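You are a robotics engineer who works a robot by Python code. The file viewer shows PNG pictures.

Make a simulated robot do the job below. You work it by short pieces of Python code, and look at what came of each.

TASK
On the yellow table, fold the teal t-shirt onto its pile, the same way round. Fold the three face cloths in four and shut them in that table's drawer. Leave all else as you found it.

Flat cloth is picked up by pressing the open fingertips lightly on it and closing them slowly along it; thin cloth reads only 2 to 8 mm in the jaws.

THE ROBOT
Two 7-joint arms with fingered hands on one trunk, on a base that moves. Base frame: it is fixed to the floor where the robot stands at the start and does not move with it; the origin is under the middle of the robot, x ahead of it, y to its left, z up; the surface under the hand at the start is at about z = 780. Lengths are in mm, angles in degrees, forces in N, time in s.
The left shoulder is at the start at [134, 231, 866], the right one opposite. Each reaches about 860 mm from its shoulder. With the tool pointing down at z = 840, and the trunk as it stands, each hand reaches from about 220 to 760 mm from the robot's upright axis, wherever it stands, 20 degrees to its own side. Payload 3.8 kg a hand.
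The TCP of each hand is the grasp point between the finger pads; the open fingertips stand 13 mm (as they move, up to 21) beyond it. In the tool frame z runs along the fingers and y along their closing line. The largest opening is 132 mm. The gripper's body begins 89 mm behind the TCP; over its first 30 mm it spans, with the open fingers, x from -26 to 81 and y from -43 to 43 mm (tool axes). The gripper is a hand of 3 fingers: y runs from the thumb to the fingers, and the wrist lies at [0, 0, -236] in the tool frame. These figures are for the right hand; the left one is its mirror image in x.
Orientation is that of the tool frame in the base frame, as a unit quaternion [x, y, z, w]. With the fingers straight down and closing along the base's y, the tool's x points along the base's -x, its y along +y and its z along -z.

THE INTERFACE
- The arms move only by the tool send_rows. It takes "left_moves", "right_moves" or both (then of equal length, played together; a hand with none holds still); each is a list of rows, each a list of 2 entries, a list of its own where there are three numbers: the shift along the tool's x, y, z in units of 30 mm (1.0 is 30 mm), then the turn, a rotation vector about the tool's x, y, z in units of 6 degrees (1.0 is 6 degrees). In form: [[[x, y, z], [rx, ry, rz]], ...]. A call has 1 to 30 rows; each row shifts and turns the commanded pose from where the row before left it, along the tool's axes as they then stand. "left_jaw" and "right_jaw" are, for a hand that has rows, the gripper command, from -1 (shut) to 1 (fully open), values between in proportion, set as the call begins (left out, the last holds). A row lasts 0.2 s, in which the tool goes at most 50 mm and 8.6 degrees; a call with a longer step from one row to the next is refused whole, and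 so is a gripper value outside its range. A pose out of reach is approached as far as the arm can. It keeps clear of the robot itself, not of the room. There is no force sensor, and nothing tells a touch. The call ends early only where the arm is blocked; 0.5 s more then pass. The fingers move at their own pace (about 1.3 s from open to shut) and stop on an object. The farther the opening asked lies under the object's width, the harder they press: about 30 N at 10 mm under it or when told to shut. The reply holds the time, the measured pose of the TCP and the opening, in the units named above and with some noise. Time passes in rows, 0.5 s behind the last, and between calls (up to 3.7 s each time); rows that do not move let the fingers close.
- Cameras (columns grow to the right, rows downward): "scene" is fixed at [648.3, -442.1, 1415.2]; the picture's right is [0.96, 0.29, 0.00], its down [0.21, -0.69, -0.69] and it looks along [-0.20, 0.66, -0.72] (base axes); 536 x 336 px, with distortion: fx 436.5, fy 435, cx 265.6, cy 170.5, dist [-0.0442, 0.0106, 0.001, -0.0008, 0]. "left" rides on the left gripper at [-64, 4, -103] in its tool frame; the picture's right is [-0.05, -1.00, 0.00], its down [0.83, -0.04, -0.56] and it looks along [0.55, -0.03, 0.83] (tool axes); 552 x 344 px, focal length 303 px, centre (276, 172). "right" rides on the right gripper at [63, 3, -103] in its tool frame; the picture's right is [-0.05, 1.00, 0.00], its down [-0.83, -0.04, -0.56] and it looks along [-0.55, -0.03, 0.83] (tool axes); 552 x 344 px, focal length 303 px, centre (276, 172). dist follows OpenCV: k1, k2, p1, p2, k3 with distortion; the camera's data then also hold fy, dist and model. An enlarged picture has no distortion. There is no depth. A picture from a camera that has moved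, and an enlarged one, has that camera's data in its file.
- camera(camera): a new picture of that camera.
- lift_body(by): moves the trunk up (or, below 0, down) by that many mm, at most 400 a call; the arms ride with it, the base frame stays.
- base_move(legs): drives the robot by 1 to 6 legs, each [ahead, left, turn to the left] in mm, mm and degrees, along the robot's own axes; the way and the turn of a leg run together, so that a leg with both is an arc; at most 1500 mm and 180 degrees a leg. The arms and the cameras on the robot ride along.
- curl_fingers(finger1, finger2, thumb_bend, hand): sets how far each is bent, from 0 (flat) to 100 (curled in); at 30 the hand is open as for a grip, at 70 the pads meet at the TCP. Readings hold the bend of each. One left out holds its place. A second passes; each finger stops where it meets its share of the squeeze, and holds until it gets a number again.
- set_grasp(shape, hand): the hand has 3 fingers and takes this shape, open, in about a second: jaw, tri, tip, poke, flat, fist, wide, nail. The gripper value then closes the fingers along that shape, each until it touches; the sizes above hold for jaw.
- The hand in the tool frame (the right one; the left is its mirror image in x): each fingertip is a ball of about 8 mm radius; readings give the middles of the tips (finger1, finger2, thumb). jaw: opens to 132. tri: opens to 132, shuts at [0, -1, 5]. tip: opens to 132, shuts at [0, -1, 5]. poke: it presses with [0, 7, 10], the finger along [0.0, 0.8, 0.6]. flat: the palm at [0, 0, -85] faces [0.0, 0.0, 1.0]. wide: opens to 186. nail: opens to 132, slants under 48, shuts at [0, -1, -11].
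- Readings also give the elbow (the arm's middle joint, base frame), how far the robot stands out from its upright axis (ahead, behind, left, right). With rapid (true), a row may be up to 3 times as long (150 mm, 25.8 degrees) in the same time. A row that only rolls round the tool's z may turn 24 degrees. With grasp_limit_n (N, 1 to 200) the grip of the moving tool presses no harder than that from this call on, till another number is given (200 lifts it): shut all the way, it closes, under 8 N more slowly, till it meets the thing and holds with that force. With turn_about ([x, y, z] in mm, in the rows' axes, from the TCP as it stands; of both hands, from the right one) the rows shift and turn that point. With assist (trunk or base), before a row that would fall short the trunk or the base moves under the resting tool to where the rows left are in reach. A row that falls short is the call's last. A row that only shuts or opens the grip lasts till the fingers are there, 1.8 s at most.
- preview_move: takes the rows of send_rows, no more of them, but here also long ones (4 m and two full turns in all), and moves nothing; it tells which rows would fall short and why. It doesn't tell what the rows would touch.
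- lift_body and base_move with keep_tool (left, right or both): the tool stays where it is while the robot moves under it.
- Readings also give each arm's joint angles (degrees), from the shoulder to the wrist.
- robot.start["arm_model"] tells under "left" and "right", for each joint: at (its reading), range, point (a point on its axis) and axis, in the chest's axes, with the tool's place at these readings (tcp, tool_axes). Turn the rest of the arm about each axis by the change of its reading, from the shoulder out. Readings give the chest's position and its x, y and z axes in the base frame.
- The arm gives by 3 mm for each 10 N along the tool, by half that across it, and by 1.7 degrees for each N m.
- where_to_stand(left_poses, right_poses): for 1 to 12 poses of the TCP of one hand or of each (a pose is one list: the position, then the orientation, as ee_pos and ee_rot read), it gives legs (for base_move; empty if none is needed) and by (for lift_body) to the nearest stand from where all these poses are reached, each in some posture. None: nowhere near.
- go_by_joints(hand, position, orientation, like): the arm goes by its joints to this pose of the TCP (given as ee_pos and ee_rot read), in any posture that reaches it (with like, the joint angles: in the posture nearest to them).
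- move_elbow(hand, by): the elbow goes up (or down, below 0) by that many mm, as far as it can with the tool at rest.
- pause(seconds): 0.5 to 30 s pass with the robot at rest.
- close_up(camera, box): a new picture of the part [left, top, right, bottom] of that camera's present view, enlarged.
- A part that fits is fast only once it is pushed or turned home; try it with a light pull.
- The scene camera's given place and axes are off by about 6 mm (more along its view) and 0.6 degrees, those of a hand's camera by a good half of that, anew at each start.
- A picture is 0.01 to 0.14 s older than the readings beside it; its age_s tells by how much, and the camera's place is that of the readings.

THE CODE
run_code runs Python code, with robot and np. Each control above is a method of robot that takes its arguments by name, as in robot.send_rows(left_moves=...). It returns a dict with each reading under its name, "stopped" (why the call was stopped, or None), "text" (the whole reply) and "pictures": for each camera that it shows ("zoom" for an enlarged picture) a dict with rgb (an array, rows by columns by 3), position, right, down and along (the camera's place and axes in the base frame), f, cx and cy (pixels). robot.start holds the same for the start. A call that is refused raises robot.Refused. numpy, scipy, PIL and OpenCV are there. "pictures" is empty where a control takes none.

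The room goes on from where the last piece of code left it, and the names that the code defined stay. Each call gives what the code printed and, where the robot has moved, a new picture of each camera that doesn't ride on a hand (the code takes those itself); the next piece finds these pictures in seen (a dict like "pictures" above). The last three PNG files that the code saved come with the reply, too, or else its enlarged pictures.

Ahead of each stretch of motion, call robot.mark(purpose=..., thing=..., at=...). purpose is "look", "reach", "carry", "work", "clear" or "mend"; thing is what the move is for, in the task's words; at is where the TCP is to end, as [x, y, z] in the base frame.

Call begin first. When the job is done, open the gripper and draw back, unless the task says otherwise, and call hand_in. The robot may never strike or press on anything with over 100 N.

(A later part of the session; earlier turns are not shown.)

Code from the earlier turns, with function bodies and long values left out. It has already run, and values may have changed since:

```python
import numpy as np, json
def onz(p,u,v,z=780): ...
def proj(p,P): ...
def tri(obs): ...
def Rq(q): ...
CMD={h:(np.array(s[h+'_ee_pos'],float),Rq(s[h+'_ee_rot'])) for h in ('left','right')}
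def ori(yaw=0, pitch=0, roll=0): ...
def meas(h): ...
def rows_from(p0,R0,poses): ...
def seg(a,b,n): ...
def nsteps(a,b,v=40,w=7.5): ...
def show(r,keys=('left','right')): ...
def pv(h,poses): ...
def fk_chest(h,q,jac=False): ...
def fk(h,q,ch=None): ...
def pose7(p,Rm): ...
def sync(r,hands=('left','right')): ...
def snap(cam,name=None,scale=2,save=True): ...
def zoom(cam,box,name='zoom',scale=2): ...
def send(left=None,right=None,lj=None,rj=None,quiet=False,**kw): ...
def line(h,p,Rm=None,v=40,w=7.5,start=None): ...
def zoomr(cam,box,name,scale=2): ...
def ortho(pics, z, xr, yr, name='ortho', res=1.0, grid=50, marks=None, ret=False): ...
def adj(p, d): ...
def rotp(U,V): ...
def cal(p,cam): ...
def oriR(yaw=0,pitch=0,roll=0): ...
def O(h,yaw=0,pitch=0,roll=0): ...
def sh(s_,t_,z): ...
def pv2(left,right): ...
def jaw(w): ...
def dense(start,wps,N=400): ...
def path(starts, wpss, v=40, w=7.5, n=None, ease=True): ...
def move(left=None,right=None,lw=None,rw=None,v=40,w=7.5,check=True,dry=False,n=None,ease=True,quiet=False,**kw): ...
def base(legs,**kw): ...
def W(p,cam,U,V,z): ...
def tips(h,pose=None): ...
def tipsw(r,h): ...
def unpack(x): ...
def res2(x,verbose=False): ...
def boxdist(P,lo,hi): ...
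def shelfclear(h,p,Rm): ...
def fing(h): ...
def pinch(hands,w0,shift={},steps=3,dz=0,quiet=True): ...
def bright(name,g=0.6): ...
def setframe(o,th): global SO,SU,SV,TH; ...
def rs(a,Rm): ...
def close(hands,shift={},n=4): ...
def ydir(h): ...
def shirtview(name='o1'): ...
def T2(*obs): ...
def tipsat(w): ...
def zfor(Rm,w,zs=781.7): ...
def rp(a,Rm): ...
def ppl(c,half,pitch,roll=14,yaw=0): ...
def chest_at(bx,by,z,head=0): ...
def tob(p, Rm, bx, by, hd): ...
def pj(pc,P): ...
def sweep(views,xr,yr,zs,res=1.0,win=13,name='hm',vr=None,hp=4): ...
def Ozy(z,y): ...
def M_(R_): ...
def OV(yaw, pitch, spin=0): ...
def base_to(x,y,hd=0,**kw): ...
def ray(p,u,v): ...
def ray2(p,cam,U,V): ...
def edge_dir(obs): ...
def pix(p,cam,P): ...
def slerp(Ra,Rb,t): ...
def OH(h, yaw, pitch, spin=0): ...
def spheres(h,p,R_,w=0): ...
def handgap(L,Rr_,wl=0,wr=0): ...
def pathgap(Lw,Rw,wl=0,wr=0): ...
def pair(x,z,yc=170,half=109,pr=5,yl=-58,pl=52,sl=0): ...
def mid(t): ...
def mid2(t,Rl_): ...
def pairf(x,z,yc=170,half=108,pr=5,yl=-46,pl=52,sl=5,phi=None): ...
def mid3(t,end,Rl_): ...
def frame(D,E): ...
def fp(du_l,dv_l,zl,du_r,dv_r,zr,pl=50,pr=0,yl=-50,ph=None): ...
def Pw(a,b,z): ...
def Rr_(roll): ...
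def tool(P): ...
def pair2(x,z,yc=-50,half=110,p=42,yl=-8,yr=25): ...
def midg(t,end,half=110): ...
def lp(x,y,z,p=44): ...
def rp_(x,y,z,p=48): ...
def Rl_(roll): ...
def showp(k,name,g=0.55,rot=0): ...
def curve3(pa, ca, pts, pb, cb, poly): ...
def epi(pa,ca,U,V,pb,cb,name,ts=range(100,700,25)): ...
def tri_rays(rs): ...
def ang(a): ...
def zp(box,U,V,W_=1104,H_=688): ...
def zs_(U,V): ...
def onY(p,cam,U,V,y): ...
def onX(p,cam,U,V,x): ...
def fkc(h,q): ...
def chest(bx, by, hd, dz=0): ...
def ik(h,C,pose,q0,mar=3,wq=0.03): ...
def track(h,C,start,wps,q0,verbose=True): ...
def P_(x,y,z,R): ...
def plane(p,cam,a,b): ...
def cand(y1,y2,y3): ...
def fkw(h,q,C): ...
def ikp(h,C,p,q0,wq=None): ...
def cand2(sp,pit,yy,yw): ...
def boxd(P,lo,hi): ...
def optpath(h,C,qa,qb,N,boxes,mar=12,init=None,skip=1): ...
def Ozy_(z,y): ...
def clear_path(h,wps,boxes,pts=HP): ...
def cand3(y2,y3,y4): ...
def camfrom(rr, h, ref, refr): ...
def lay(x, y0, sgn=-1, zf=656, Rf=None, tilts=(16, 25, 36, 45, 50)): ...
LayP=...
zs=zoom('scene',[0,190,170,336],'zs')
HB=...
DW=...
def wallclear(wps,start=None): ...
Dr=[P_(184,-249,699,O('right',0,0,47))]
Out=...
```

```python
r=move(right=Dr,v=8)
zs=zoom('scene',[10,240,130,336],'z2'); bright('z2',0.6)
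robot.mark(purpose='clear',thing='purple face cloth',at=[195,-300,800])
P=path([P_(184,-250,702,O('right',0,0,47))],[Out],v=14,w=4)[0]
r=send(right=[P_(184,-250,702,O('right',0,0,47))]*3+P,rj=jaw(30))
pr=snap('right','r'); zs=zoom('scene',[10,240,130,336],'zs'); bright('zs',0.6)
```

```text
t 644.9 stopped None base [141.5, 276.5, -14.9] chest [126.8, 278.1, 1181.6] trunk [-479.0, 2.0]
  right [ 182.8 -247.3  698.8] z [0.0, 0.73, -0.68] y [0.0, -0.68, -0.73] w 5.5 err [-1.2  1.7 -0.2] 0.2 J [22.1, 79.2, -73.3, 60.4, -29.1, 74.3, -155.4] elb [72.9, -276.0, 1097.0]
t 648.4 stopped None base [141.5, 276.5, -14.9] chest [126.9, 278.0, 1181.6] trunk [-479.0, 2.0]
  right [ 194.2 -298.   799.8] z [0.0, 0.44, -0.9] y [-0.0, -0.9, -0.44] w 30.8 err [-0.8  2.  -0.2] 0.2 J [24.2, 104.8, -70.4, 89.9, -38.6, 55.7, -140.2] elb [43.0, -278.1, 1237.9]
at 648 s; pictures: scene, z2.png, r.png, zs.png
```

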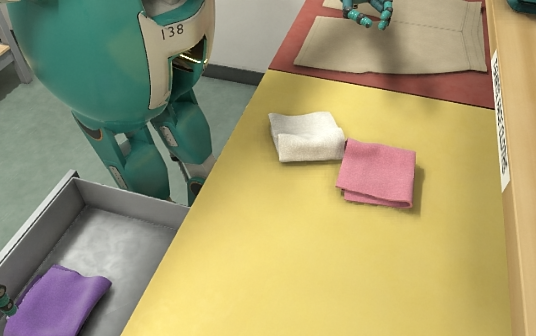

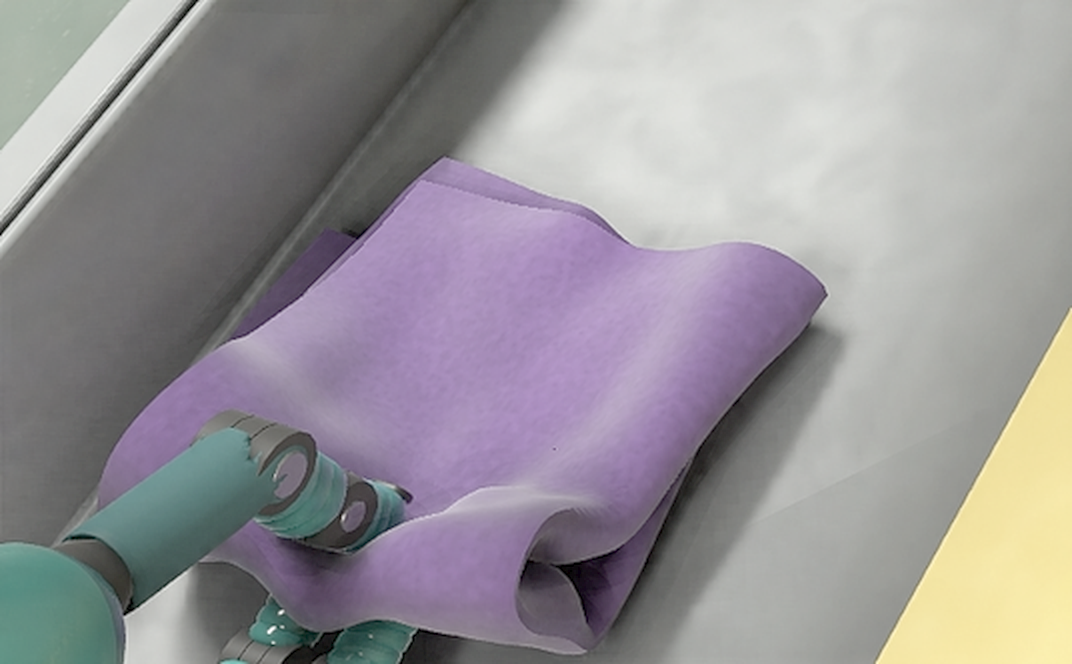

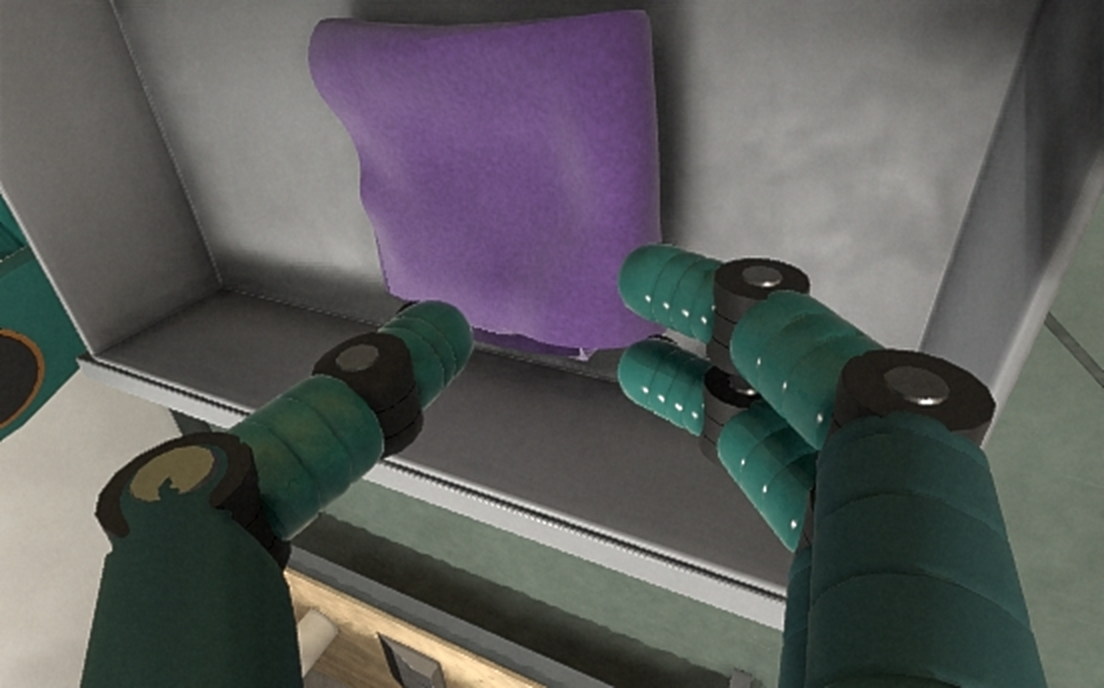

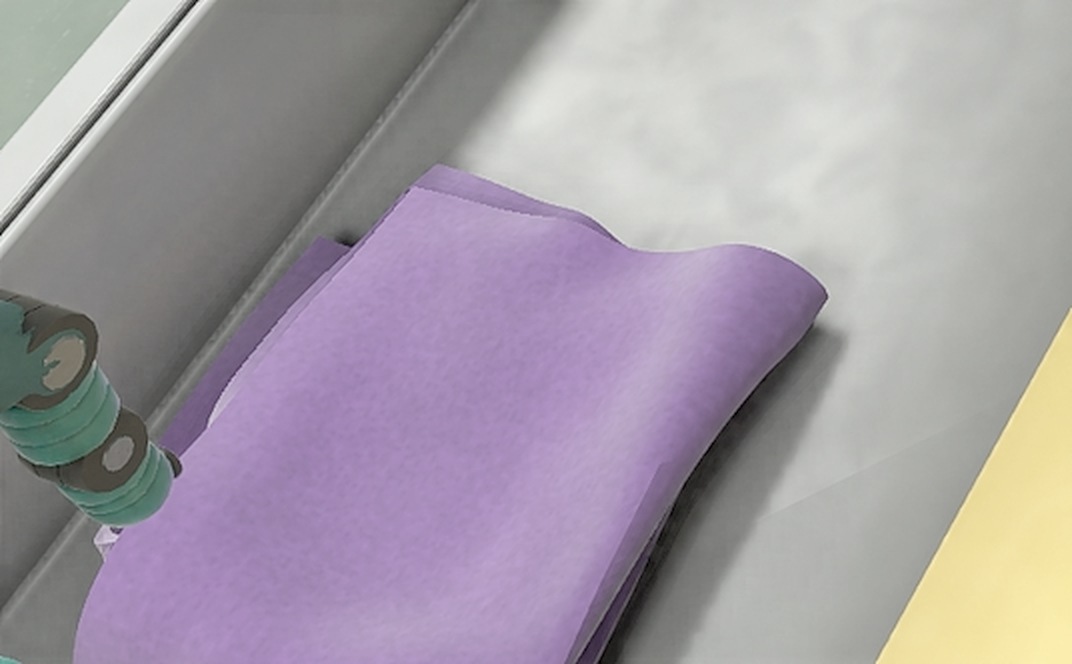

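```python
for nm,U,V,z in [('top inner',437,165,672),('top outer',412,189,678),('lower corner',320,238,660),('top fold corner',829,296,678)]:
    print(nm,np.round(W(zs,'scene',U,V,z)))
for U,V,z in [(318,20,685),(645,12,685),(660,335,682),(390,292,678),(585,358,668),(920,378,662),(1040,2,662),(222,286,662)]: print((U,V),np.round(W(pr,'right',U,V,z)))
zr=zoom('right',[170,110,350,200],'zr'); bright('zr',0.6)
z2=zoom('scene',[50,280,130,336],'z2'); bright('z2',0.6)
```

```text
top inner [ 110. -138.  672.]
top outer [ 112. -149.  678.]
lower corner [  84. -164.  660.]
top fold corner [ 245. -144.  678.]
(318, 20) [ 243. -141.  685.]
(645, 12) [ 245. -280.  685.]
(660, 335) [ 123. -290.  682.]
(390, 292) [ 113. -140.  678.]
(585, 358) [  91. -249.  668.]
(920, 378) [ 114. -391.  662.]
(1040, 2) [ 244. -388.  662.]
(222, 286) [ 78.  27. 662.]
at 648 s; pictures: zr.png, z2.png
```

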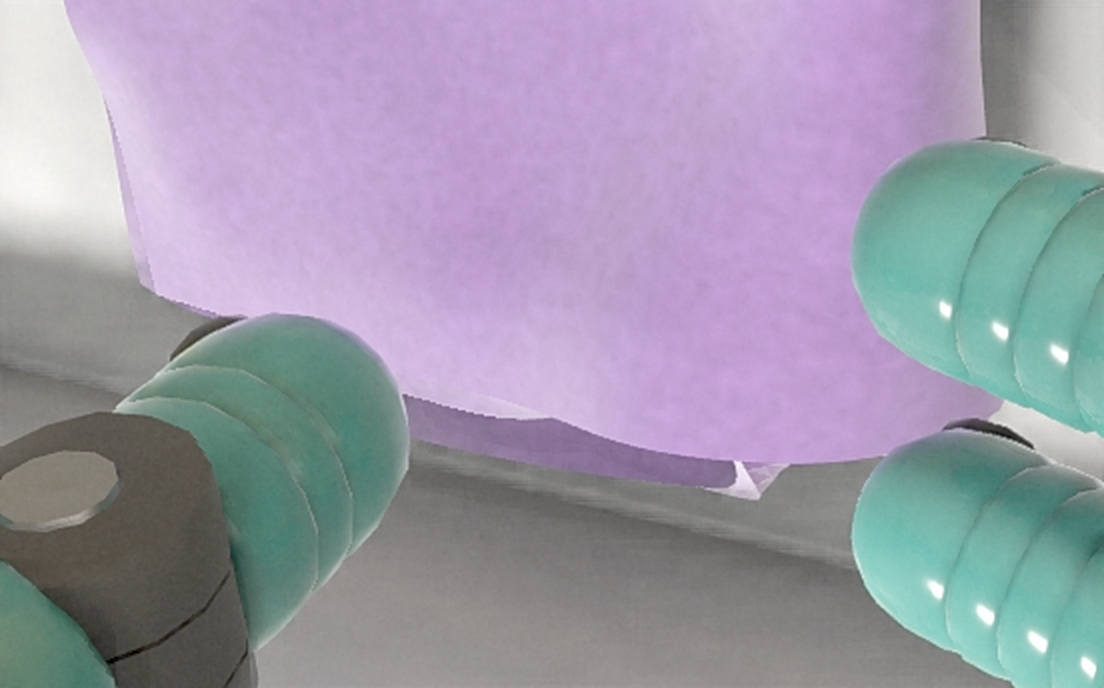

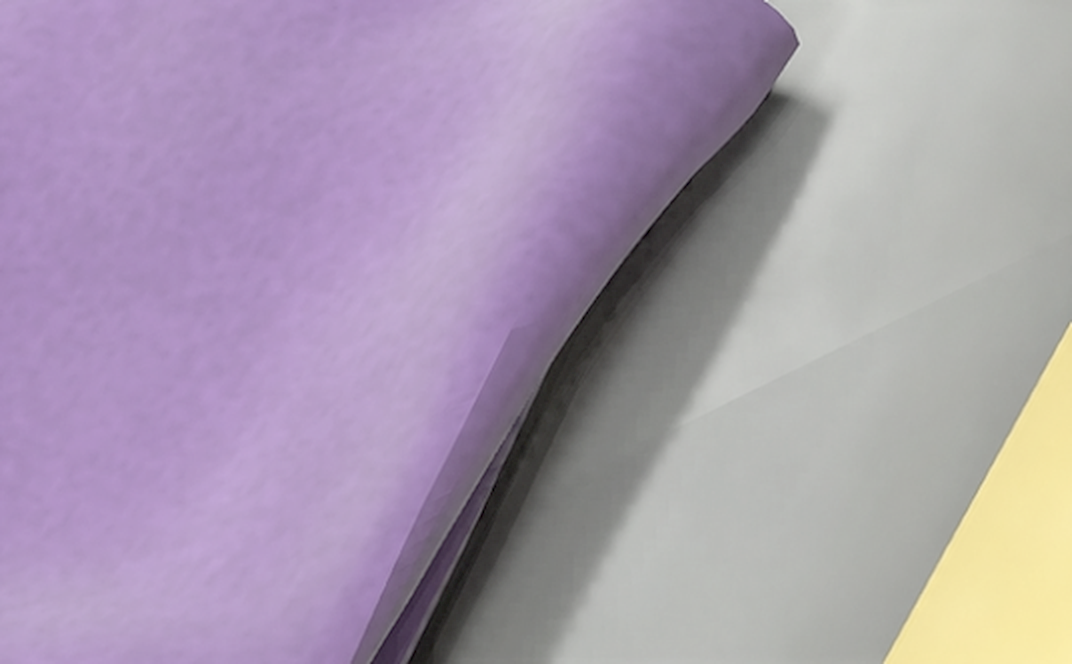

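```python
zw=zoom('scene',[255,100,365,172],'zw')
Rw_=O('right',24,8,12)
Wp=[P_(250,-270,860,O('right',3,3,18)),P_(420,-90,900,O('right',14,6,14)),P_(535,165,885,Rw_)]
move(right=Wp+[P_(545,190,803,Rw_)],v=45,dry=True)
Rk=O('right',0,15,-20)
move(right=Wp+[P_(640,220,880,Rk),P_(674,226,803,Rk)],v=45,dry=True)
```

```text
PREVIEW 17 rows: every row is in reach
PREVIEW 23 rows: every row is in reach
at 648 s; pictures: scene, zw.png
```

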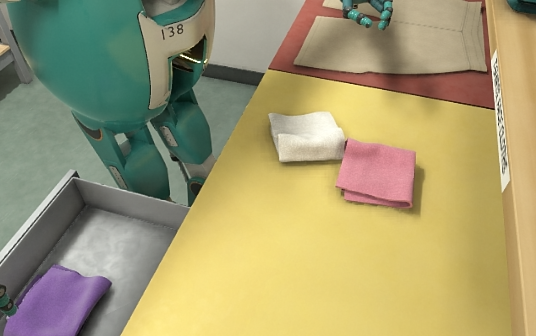

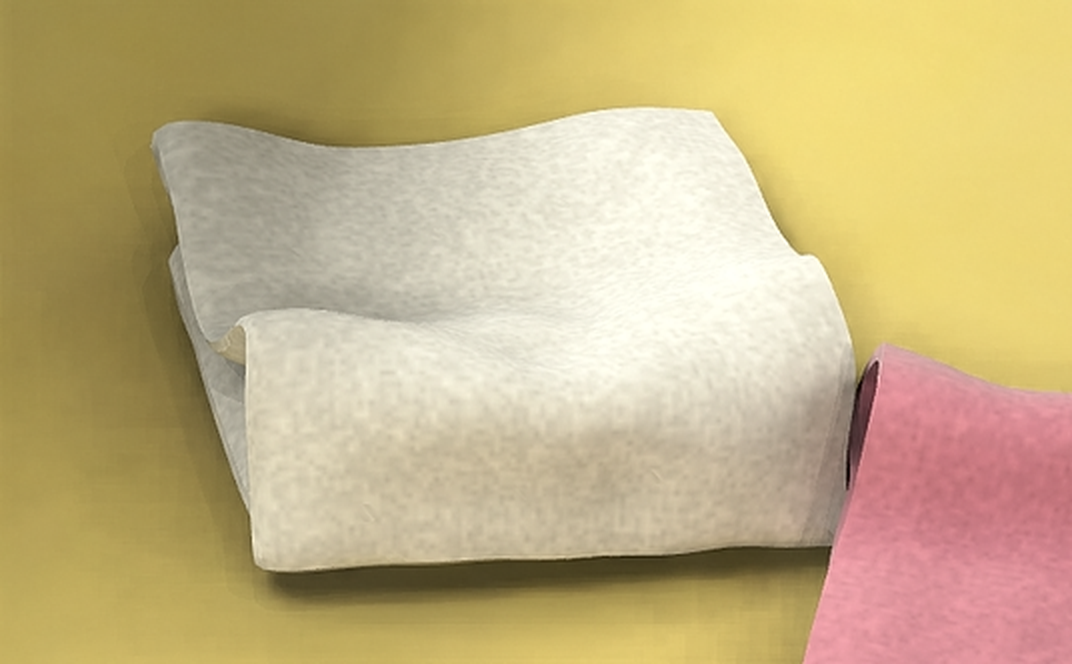

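```python
robot.mark(purpose='reach',thing='white face cloth',at=[545,190,803])
r=move(right=Wp,v=42,rw=55)
pr=snap('right','r'); ps=snap('scene','s')
```

```text
t 652.2 stopped None base [141.5, 276.5, -14.9] chest [127.4, 278.2, 1181.4] trunk [-479.0, 2.0]
  right [535.7 166.7 885.4] z [0.04, 0.25, -0.97] y [0.42, -0.88, -0.21] w 54.2 err [0.7 1.7 0.4] 0.4 J [74.5, 38.0, -65.5, 102.9, -100.0, 78.9, -52.4] elb [363.2, -141.9, 1108.1]
at 652 s; pictures: scene, r.png, s.png
```

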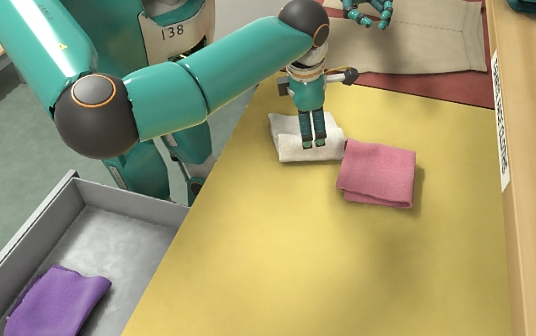

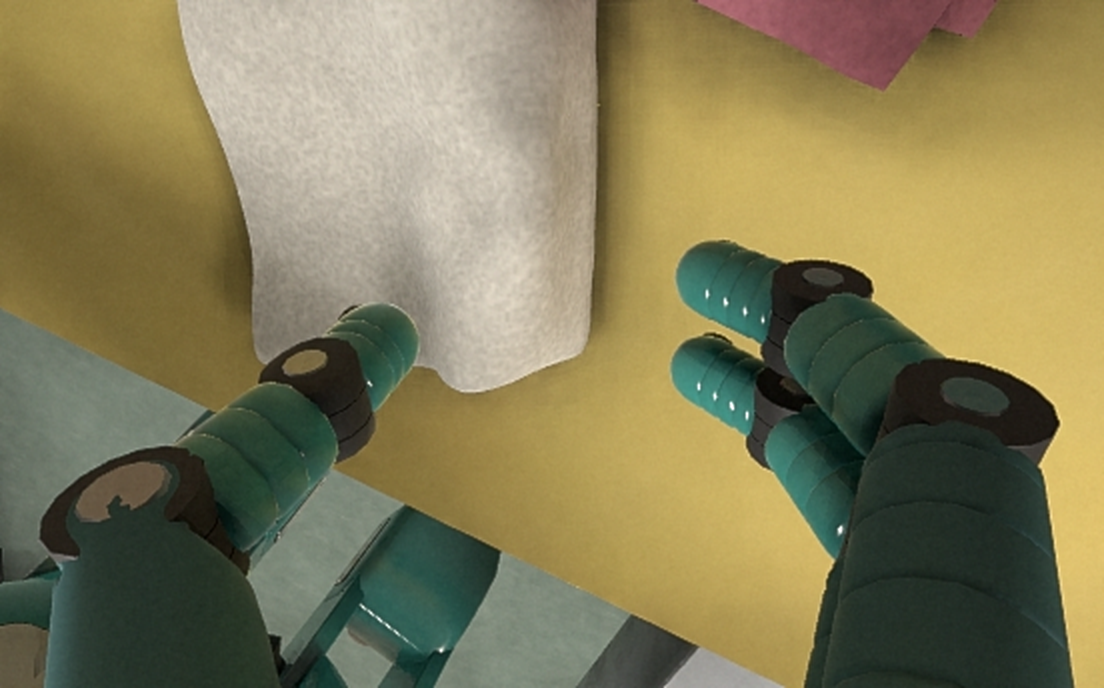

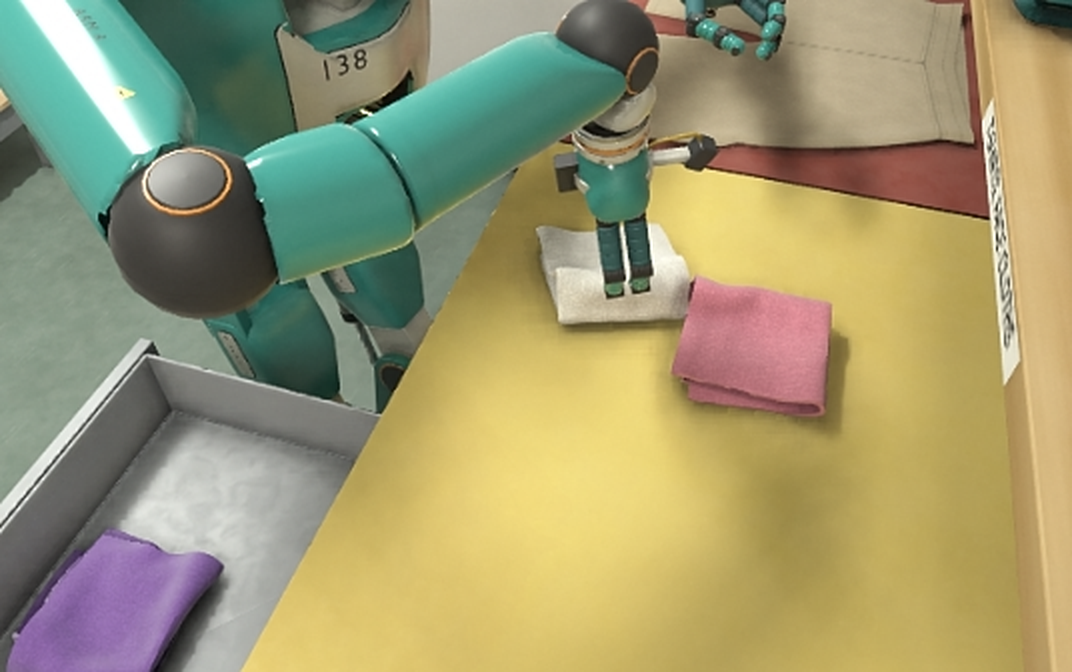

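```python
print('roll near low',T2((pr,'right',584,352),(zw,'scene',258,566)))
print('roll near top',T2((pr,'right',468,391),(zw,'scene',246,318)))
print('end near',T2((pr,'right',260,358),(zw,'scene',153,140)))
A=W(pr,'right',590,320,794); B=W(pr,'right',597,5,794); print(A,B,np.degrees(np.arctan2(*(B-A)[[1,0]])))
print('far low',W(zw,'scene',850,500,794),'far top',W(zw,'scene',808,255,812),'far end',W(zw,'scene',713,112,792))
print('free end',[np.round(W(pr,'right',U,V,790)) for U,V in [(253,300),(225,150),(180,5)]])
```

```text
roll near low (array([486. , 152.2, 790.1]), [0.10052417710081861, 0.10052417710074338])
roll near top (array([474.2, 183.9, 831.8]), [1.0649890104913606, 1.0649890104913473])
end near (array([425.1, 272.5, 802.5]), [0.7952036391408156, 0.7952036391409162])
[501.1 155.9 794. ] [595.3 195.8 794. ] 22.95370514956481
far low [607.4 206.6 794. ] far top [585.1 264.6 812. ] far end [551.  334.2 792. ]
free end [array([440., 288., 790.]), array([498., 309., 790.]), array([541., 332., 790.])]
at 652 s; pictures: none, as the robot has not moved
```

```python
Rw_=O('right',23,6,14); Tw=np.array([539.5,193.0,806.])
r=move(right=[(Tw+[0,-3,40],Rw_),(Tw,Rw_)],v=14,rw=45)
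print(np.round(tips('right'),1))
pr=snap('right','r'); zw2=zoom('scene',[255,100,365,172],'zw2')
```

```text
t 654.2 stopped None base [141.5, 276.5, -14.9] chest [127.4, 278.3, 1181.4] trunk [-479.0, 2.0]
  right [540.8 194.1 806.8] z [-0.0, 0.27, -0.96] y [0.4, -0.88, -0.24] w 44.5 err [1.3 1.1 0.8] 0.2 J [69.9, 30.2, -70.3, 92.4, -104.2, 73.2, -55.7] elb [366.1, -109.1, 1064.9]
[[563.8 173.3 795.7]
 [541.7 164.6 793.2]
 [528.4 223.2 810.8]]
at 654 s; pictures: scene, r.png, zw2.png
```

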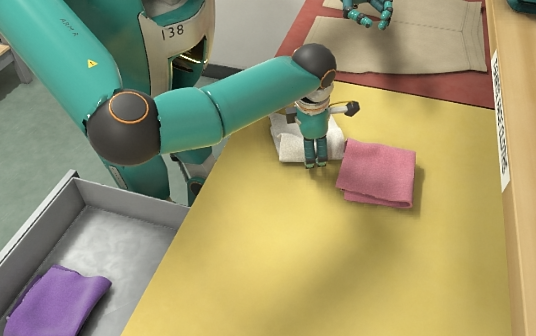

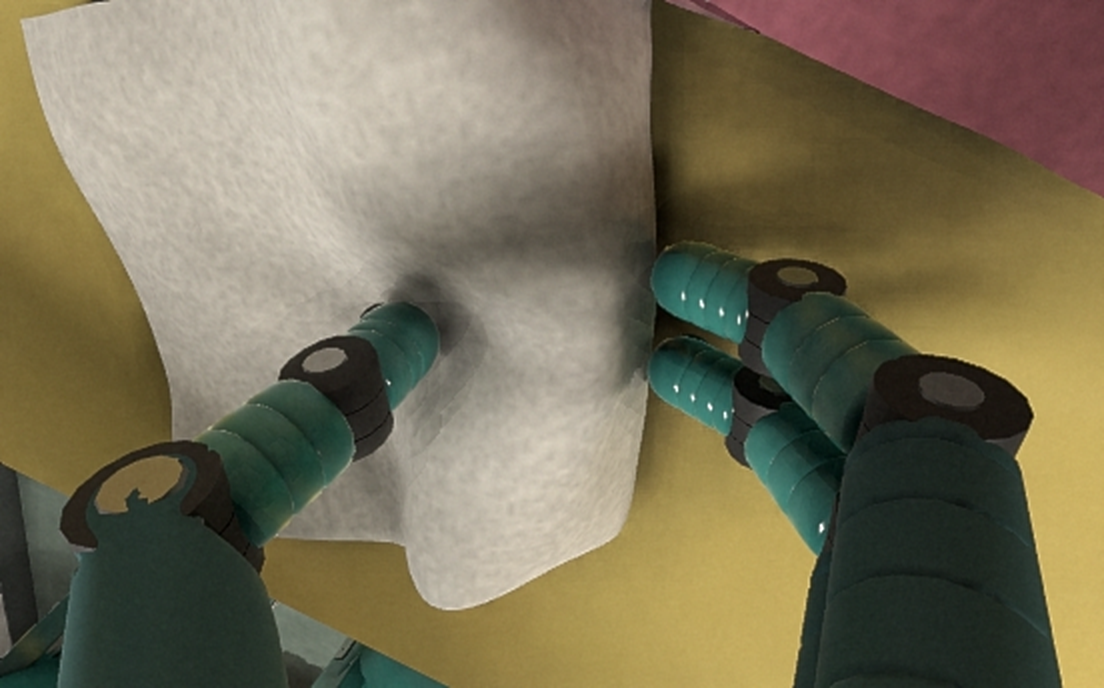

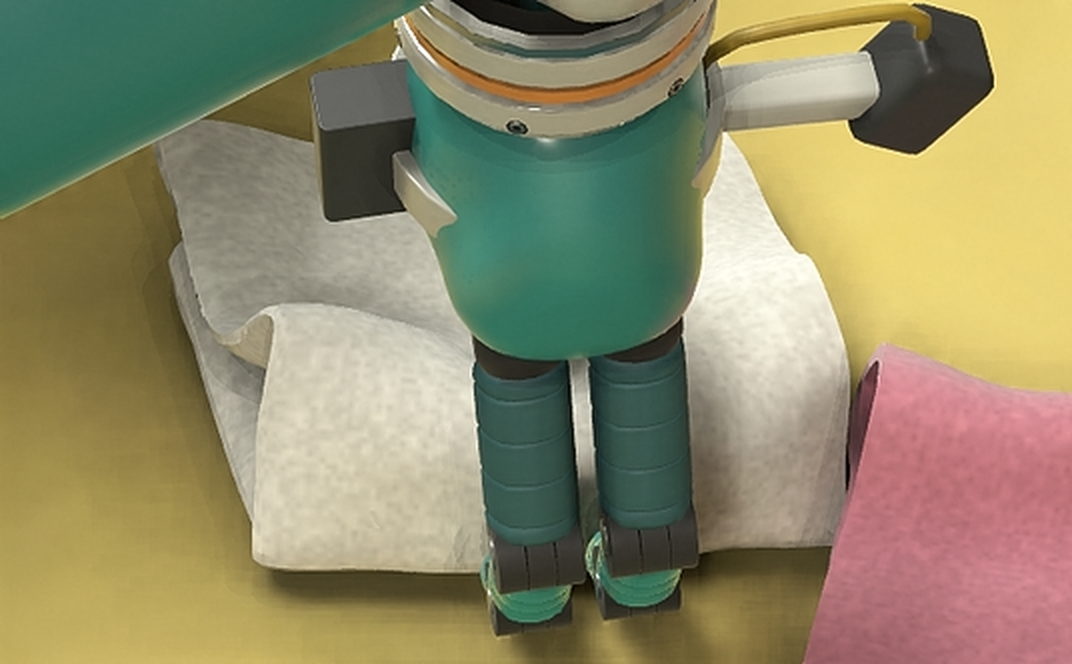

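```python
r=send(right=[(Tw+[0,0,-3],Rw_)]*8,rj=-1)
print(fing('right'))
pr=snap('right','r'); zw2=zoom('scene',[255,100,365,172],'zw2')
```

```text
t 656.2 stopped None base [141.5, 276.5, -14.9] chest [127.4, 278.2, 1181.4] trunk [-479.0, 2.0]
  right [540.9 194.2 804.2] z [-0.0, 0.27, -0.96] y [0.4, -0.88, -0.24] w 7.8 err [1.4 1.2 1.2] 0.2 J [69.7, 30.1, -70.4, 92.2, -104.4, 72.9, -55.9] elb [365.9, -109.1, 1063.9]
([[11.6, 5.7, 7.2], [-13.0, 6.7, 6.6], [-0.4, -23.7, 5.2]], [70.0, 70.0, 62.0])
at 657 s; pictures: scene, r.png, zw2.png
```

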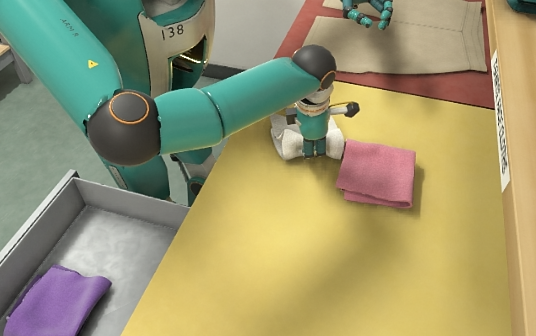

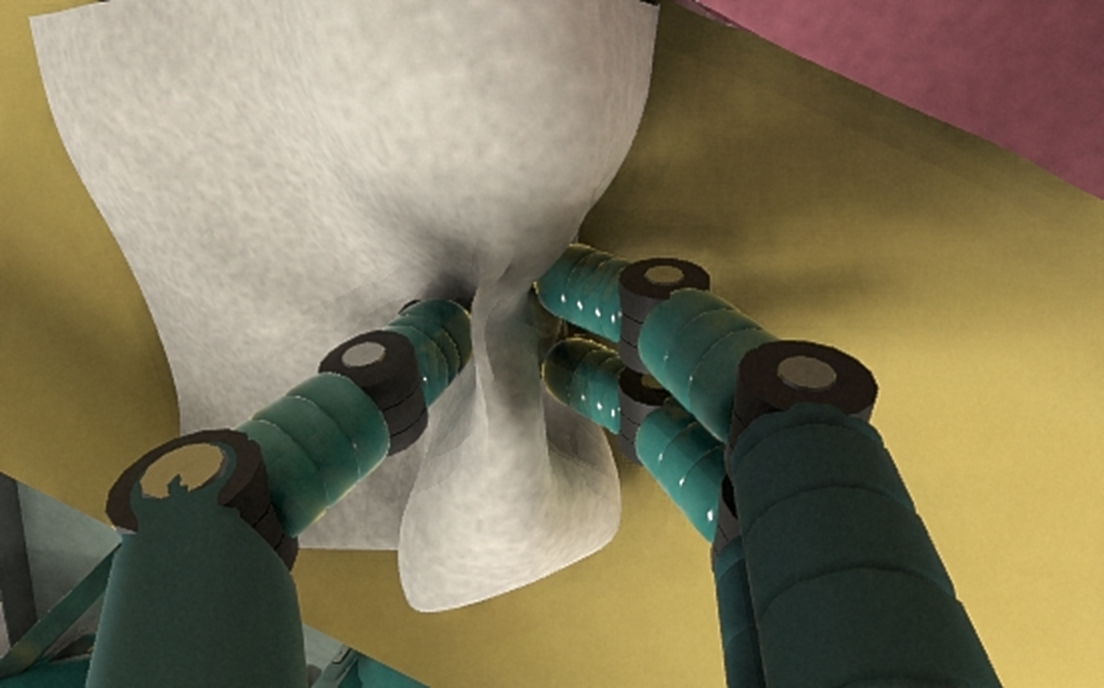

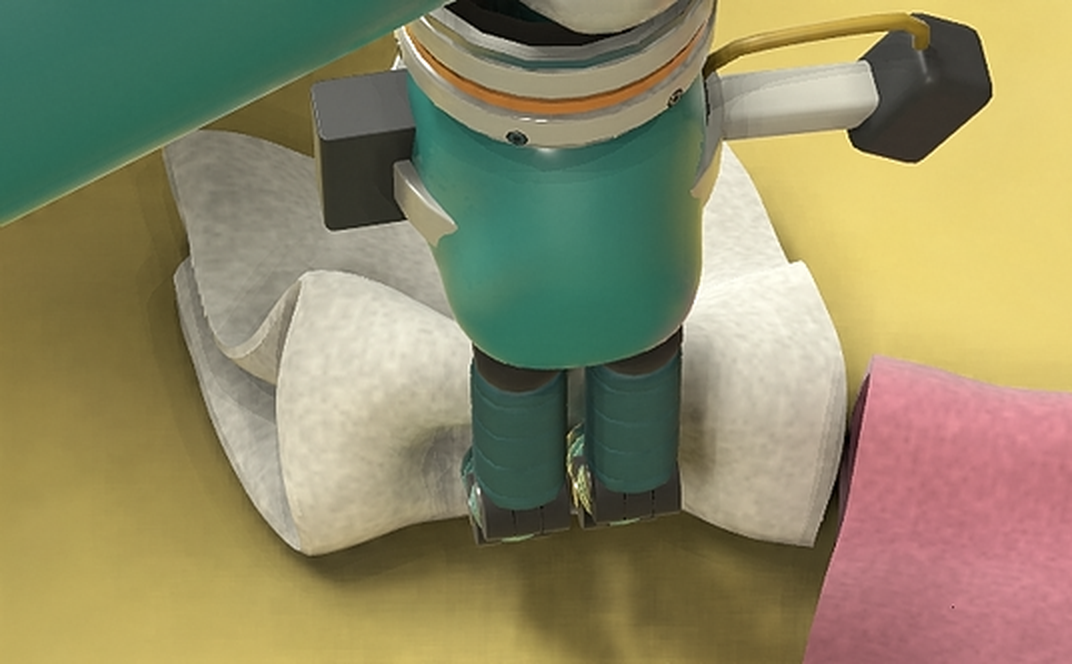

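```python
robot.mark(purpose='carry',thing='white face cloth',at=[280,-112,699])
r=move(right=[(Tw+[-1,2,8],Rw_),(Tw+[-10,20,60],O('right',23,6,8)),(Tw+[-22,30,150],O('right',23,6,2))],v=14,w=3)
print(fing('right'))
pr=snap('right','r'); zw2=zoom('scene',[235,60,385,180],'zw2'); pl=snap('left','l')
```

```text
t 659.8 stopped None base [141.5, 276.5, -14.9] chest [127.5, 278.2, 1181.4] trunk [-479.0, 2.0]
  right [518.3 224.6 956.8] z [0.08, 0.07, -0.99] y [0.39, -0.92, -0.04] w 7.4 err [0.8 1.6 0.8] 0.1 J [87.8, 28.1, -66.1, 104.6, -98.8, 91.4, -35.4] elb [408.1, -76.1, 1160.0]
([[11.9, 1.1, 4.2], [-11.8, 2.0, 6.2], [0.2, -17.0, 2.1]], [73.0, 72.0, 63.0])
at 661 s; pictures: scene, r.png, zw2.png, l.png
```

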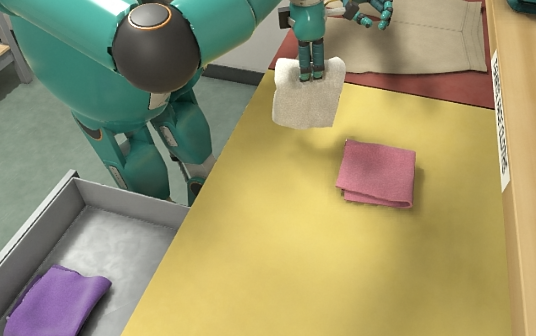

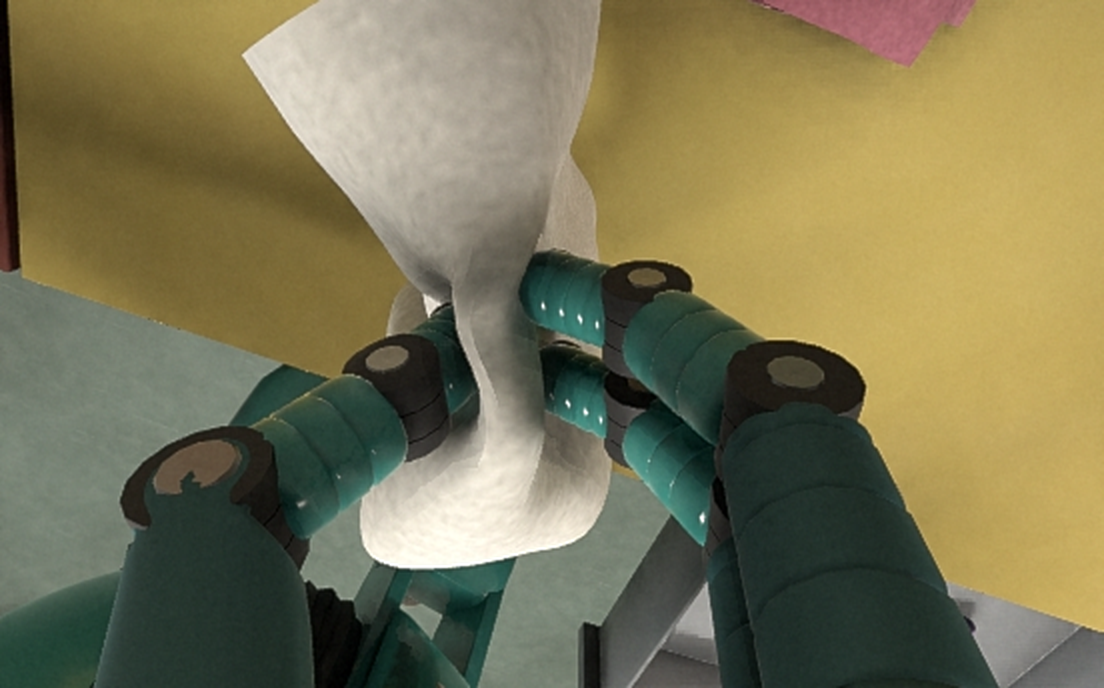

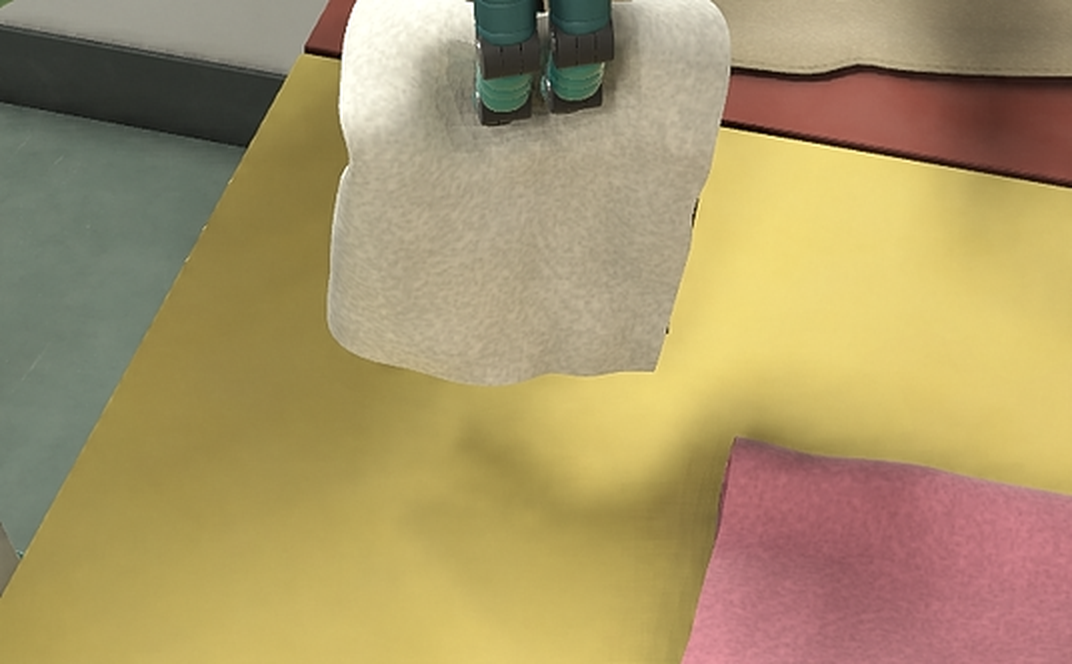

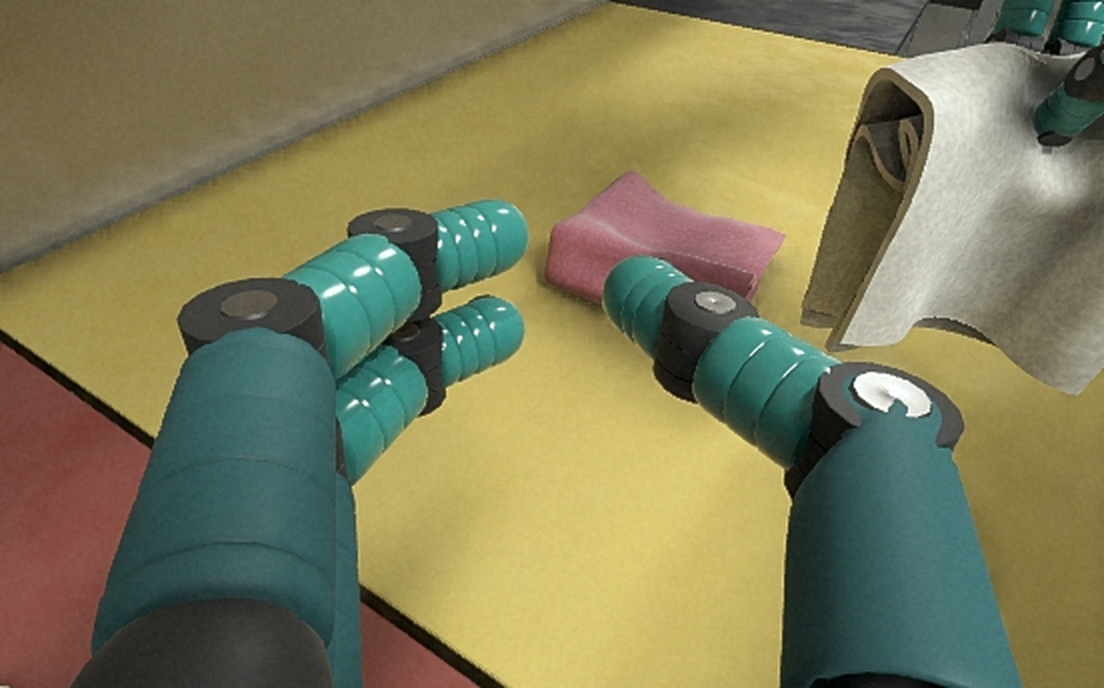

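```python
zl=zoom('left',[370,15,552,200],'zl'); bright('zl',0.6)
zl2=zoom('left',[405,25,485,115],'zl2'); bright('zl2',0.5)
pl=snap('left','l',save=False); ps=snap('scene','s',save=False)
```

```text
at 661 s; pictures: zl.png, zl2.png
```

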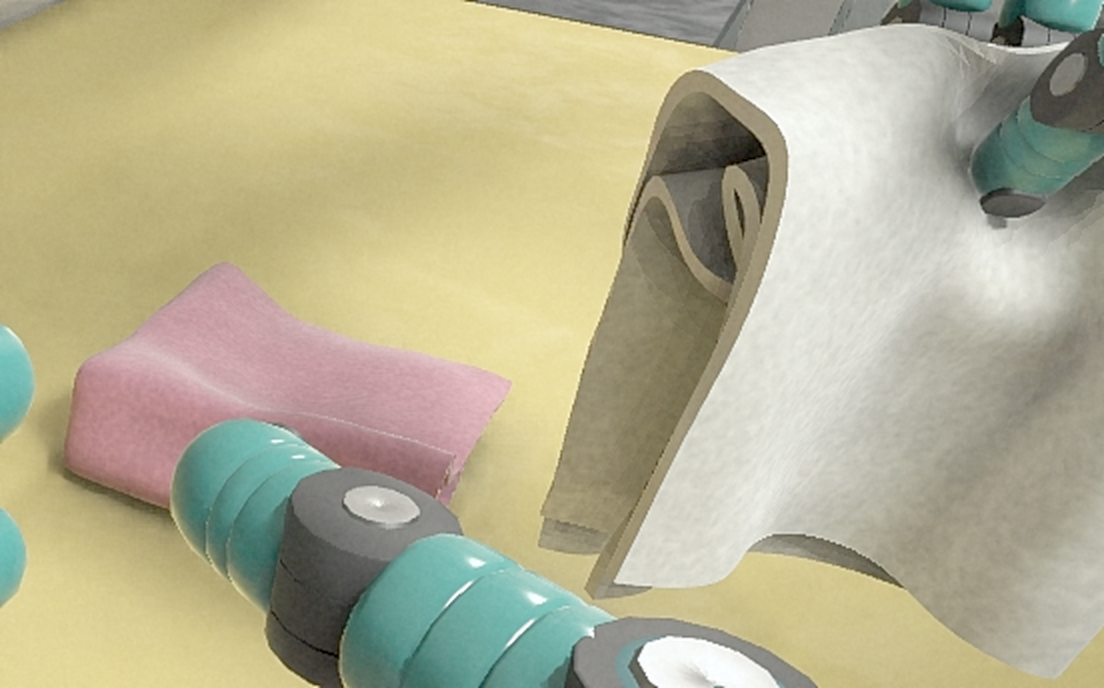

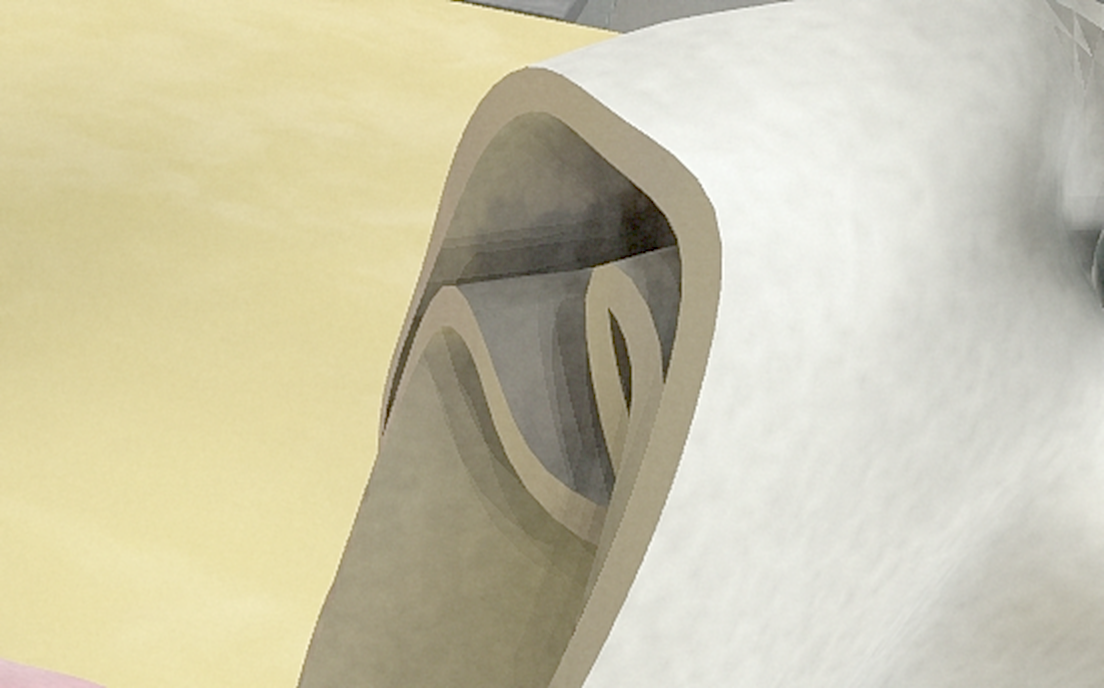

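```python
pT,RT=meas('right')
for nm,obs in (('lower outer',((zl,'left',540,547),(zw2,'scene',655,372))),('top outer',((zl,'left',612,585),(pr,'right',243,54)))):
    P,e=T2(*obs); print(nm,np.round(P),np.round(e,1),np.round(RT.inv().apply(P-pT)))
Rf=lambda t,p=7: O('right',0,p,t)
Cw=[P_(470,40,950,O('right',15,6,3)),P_(350,-110,930,O('right',3,7,8)),P_(283,-80,860,Rf(14))]
LayW=[P_(282,y,z,Rf(t)) for y,z,t in ((-22,805,22),(-16,783,26),(-30,770,29),(-50,754,33),(-75,732,39),(-100,711,45),(-122,699,49))]
move(right=Cw+LayW,v=35,dry=True)
print(wallclear(Cw+LayW))
```

```text
lower outer [570. 238. 832.] [1.4 1.4] [ 40.  13. 129.]
top outer [544. 322. 891.] [7.4 7.4] [ 55. -77.  74.]
PREVIEW 23 rows: every row is in reach
[ 89.  24. 127.   1.   3.]
at 661 s; pictures: scene
```

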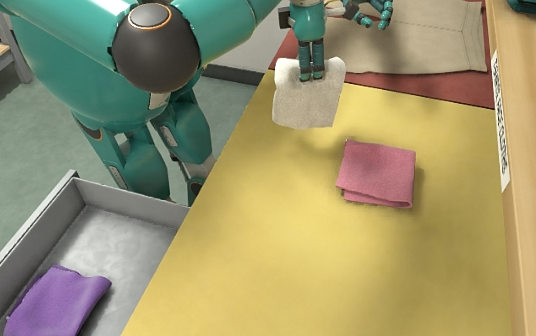

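```python
pr=snap('right','r'); zs=zoom('scene',[235,30,385,150],'zs')
for x,p in ((274,9),(270,8),(278,12)):
    Rf=lambda t,p=p: O('right',0,p,t)
    LayW=[P_(x,y,z,Rf(t)) for y,z,t in ((-22,805,22),(-16,783,26),(-30,770,29),(-50,754,33),(-75,732,39),(-100,711,45),(-122,701,49))]
    print(x,p,wallclear(Cw+LayW))
```

```text
274 9 [ 89.  24. 117.  11.   5.]
270 8 [ 90.  24. 114.  14.   5.]
278 12 [ 88.  24. 116.  10.   5.]
at 661 s; pictures: r.png, zs.png
```

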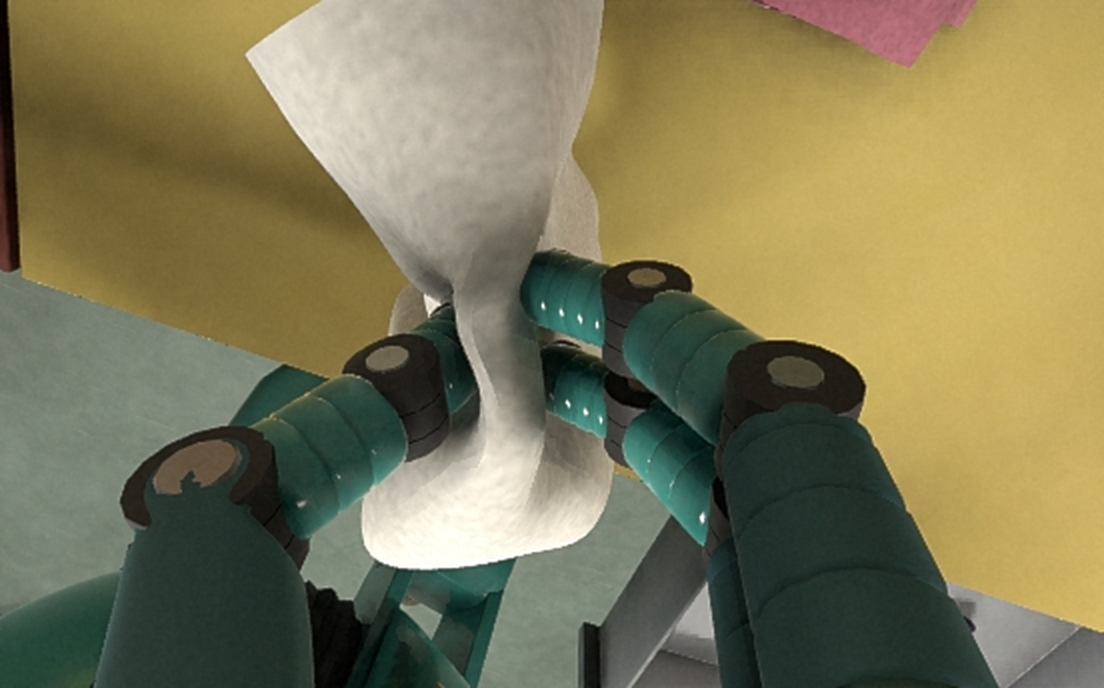

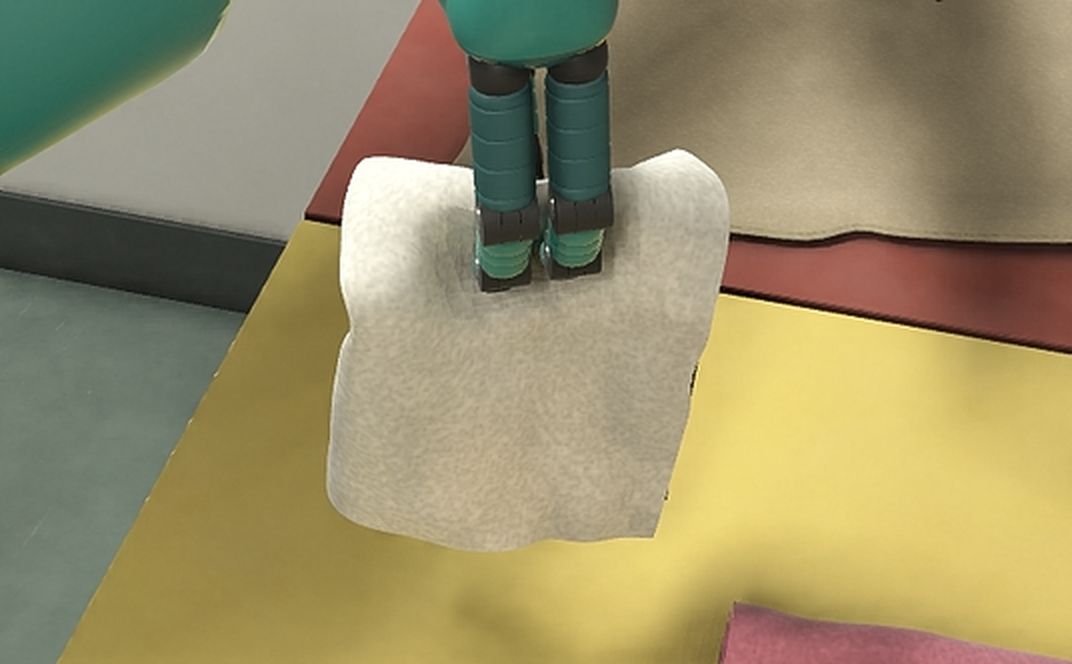

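```python
Rf=lambda t: O('right',0,9,t)
Cw=[P_(470,40,950,O('right',15,6,3)),P_(350,-105,935,O('right',3,8,8)),P_(276,-78,858,Rf(14))]
LayW=[P_(274,y,z,Rf(t)) for y,z,t in ((-30,808,20),(-24,787,24),(-36,774,28),(-52,757,33),(-73,735,39),(-95,713,45),(-114,701,49))]
move(right=Cw+LayW,v=35,dry=True)
Pa=path([CMD['right']],[Cw+LayW[:1]],v=30,w=6)[0]; Pb=path([LayW[0]],[LayW[1:]],v=15,w=3.5)[0]; print(len(Pa),len(Pb))
r=send(right=Pa)
if not r['stopped']:
    ps0=snap('scene','s0')
    r=send(right=Pb)
pr=snap('right','r'); zs=zoom('scene',[50,190,200,310],'zs')
```

```text
PREVIEW 22 rows: every row is in reach
20 11
t 665.5 stopped None base [141.5, 276.5, -14.9] chest [127.1, 278.3, 1181.5] trunk [-479.0, 2.0]
  right [274.3 -27.9 808.2] z [0.15, 0.35, -0.93] y [0.05, -0.94, -0.34] w 7.8 err [0.3 2.1 0.2] 0.4 J [2.5, 88.8, -33.3, 141.4, -111.6, 48.1, -53.4] elb [27.1, -278.9, 1153.0]
t 668.7 stopped None base [141.5, 276.5, -14.9] chest [127.3, 278.4, 1181.5] trunk [-479.0, 2.0]
  right [ 273.6 -111.7  701.4] z [0.11, 0.75, -0.65] y [0.12, -0.66, -0.74] w 7.4 err [-0.4  2.3  0.4] 0.3 J [1.7, 68.7, -32.6, 87.3, -57.0, 63.9, -130.1] elb [21.0, -250.0, 1044.1]
at 669 s; pictures: scene, s0.png, r.png, zs.png
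```

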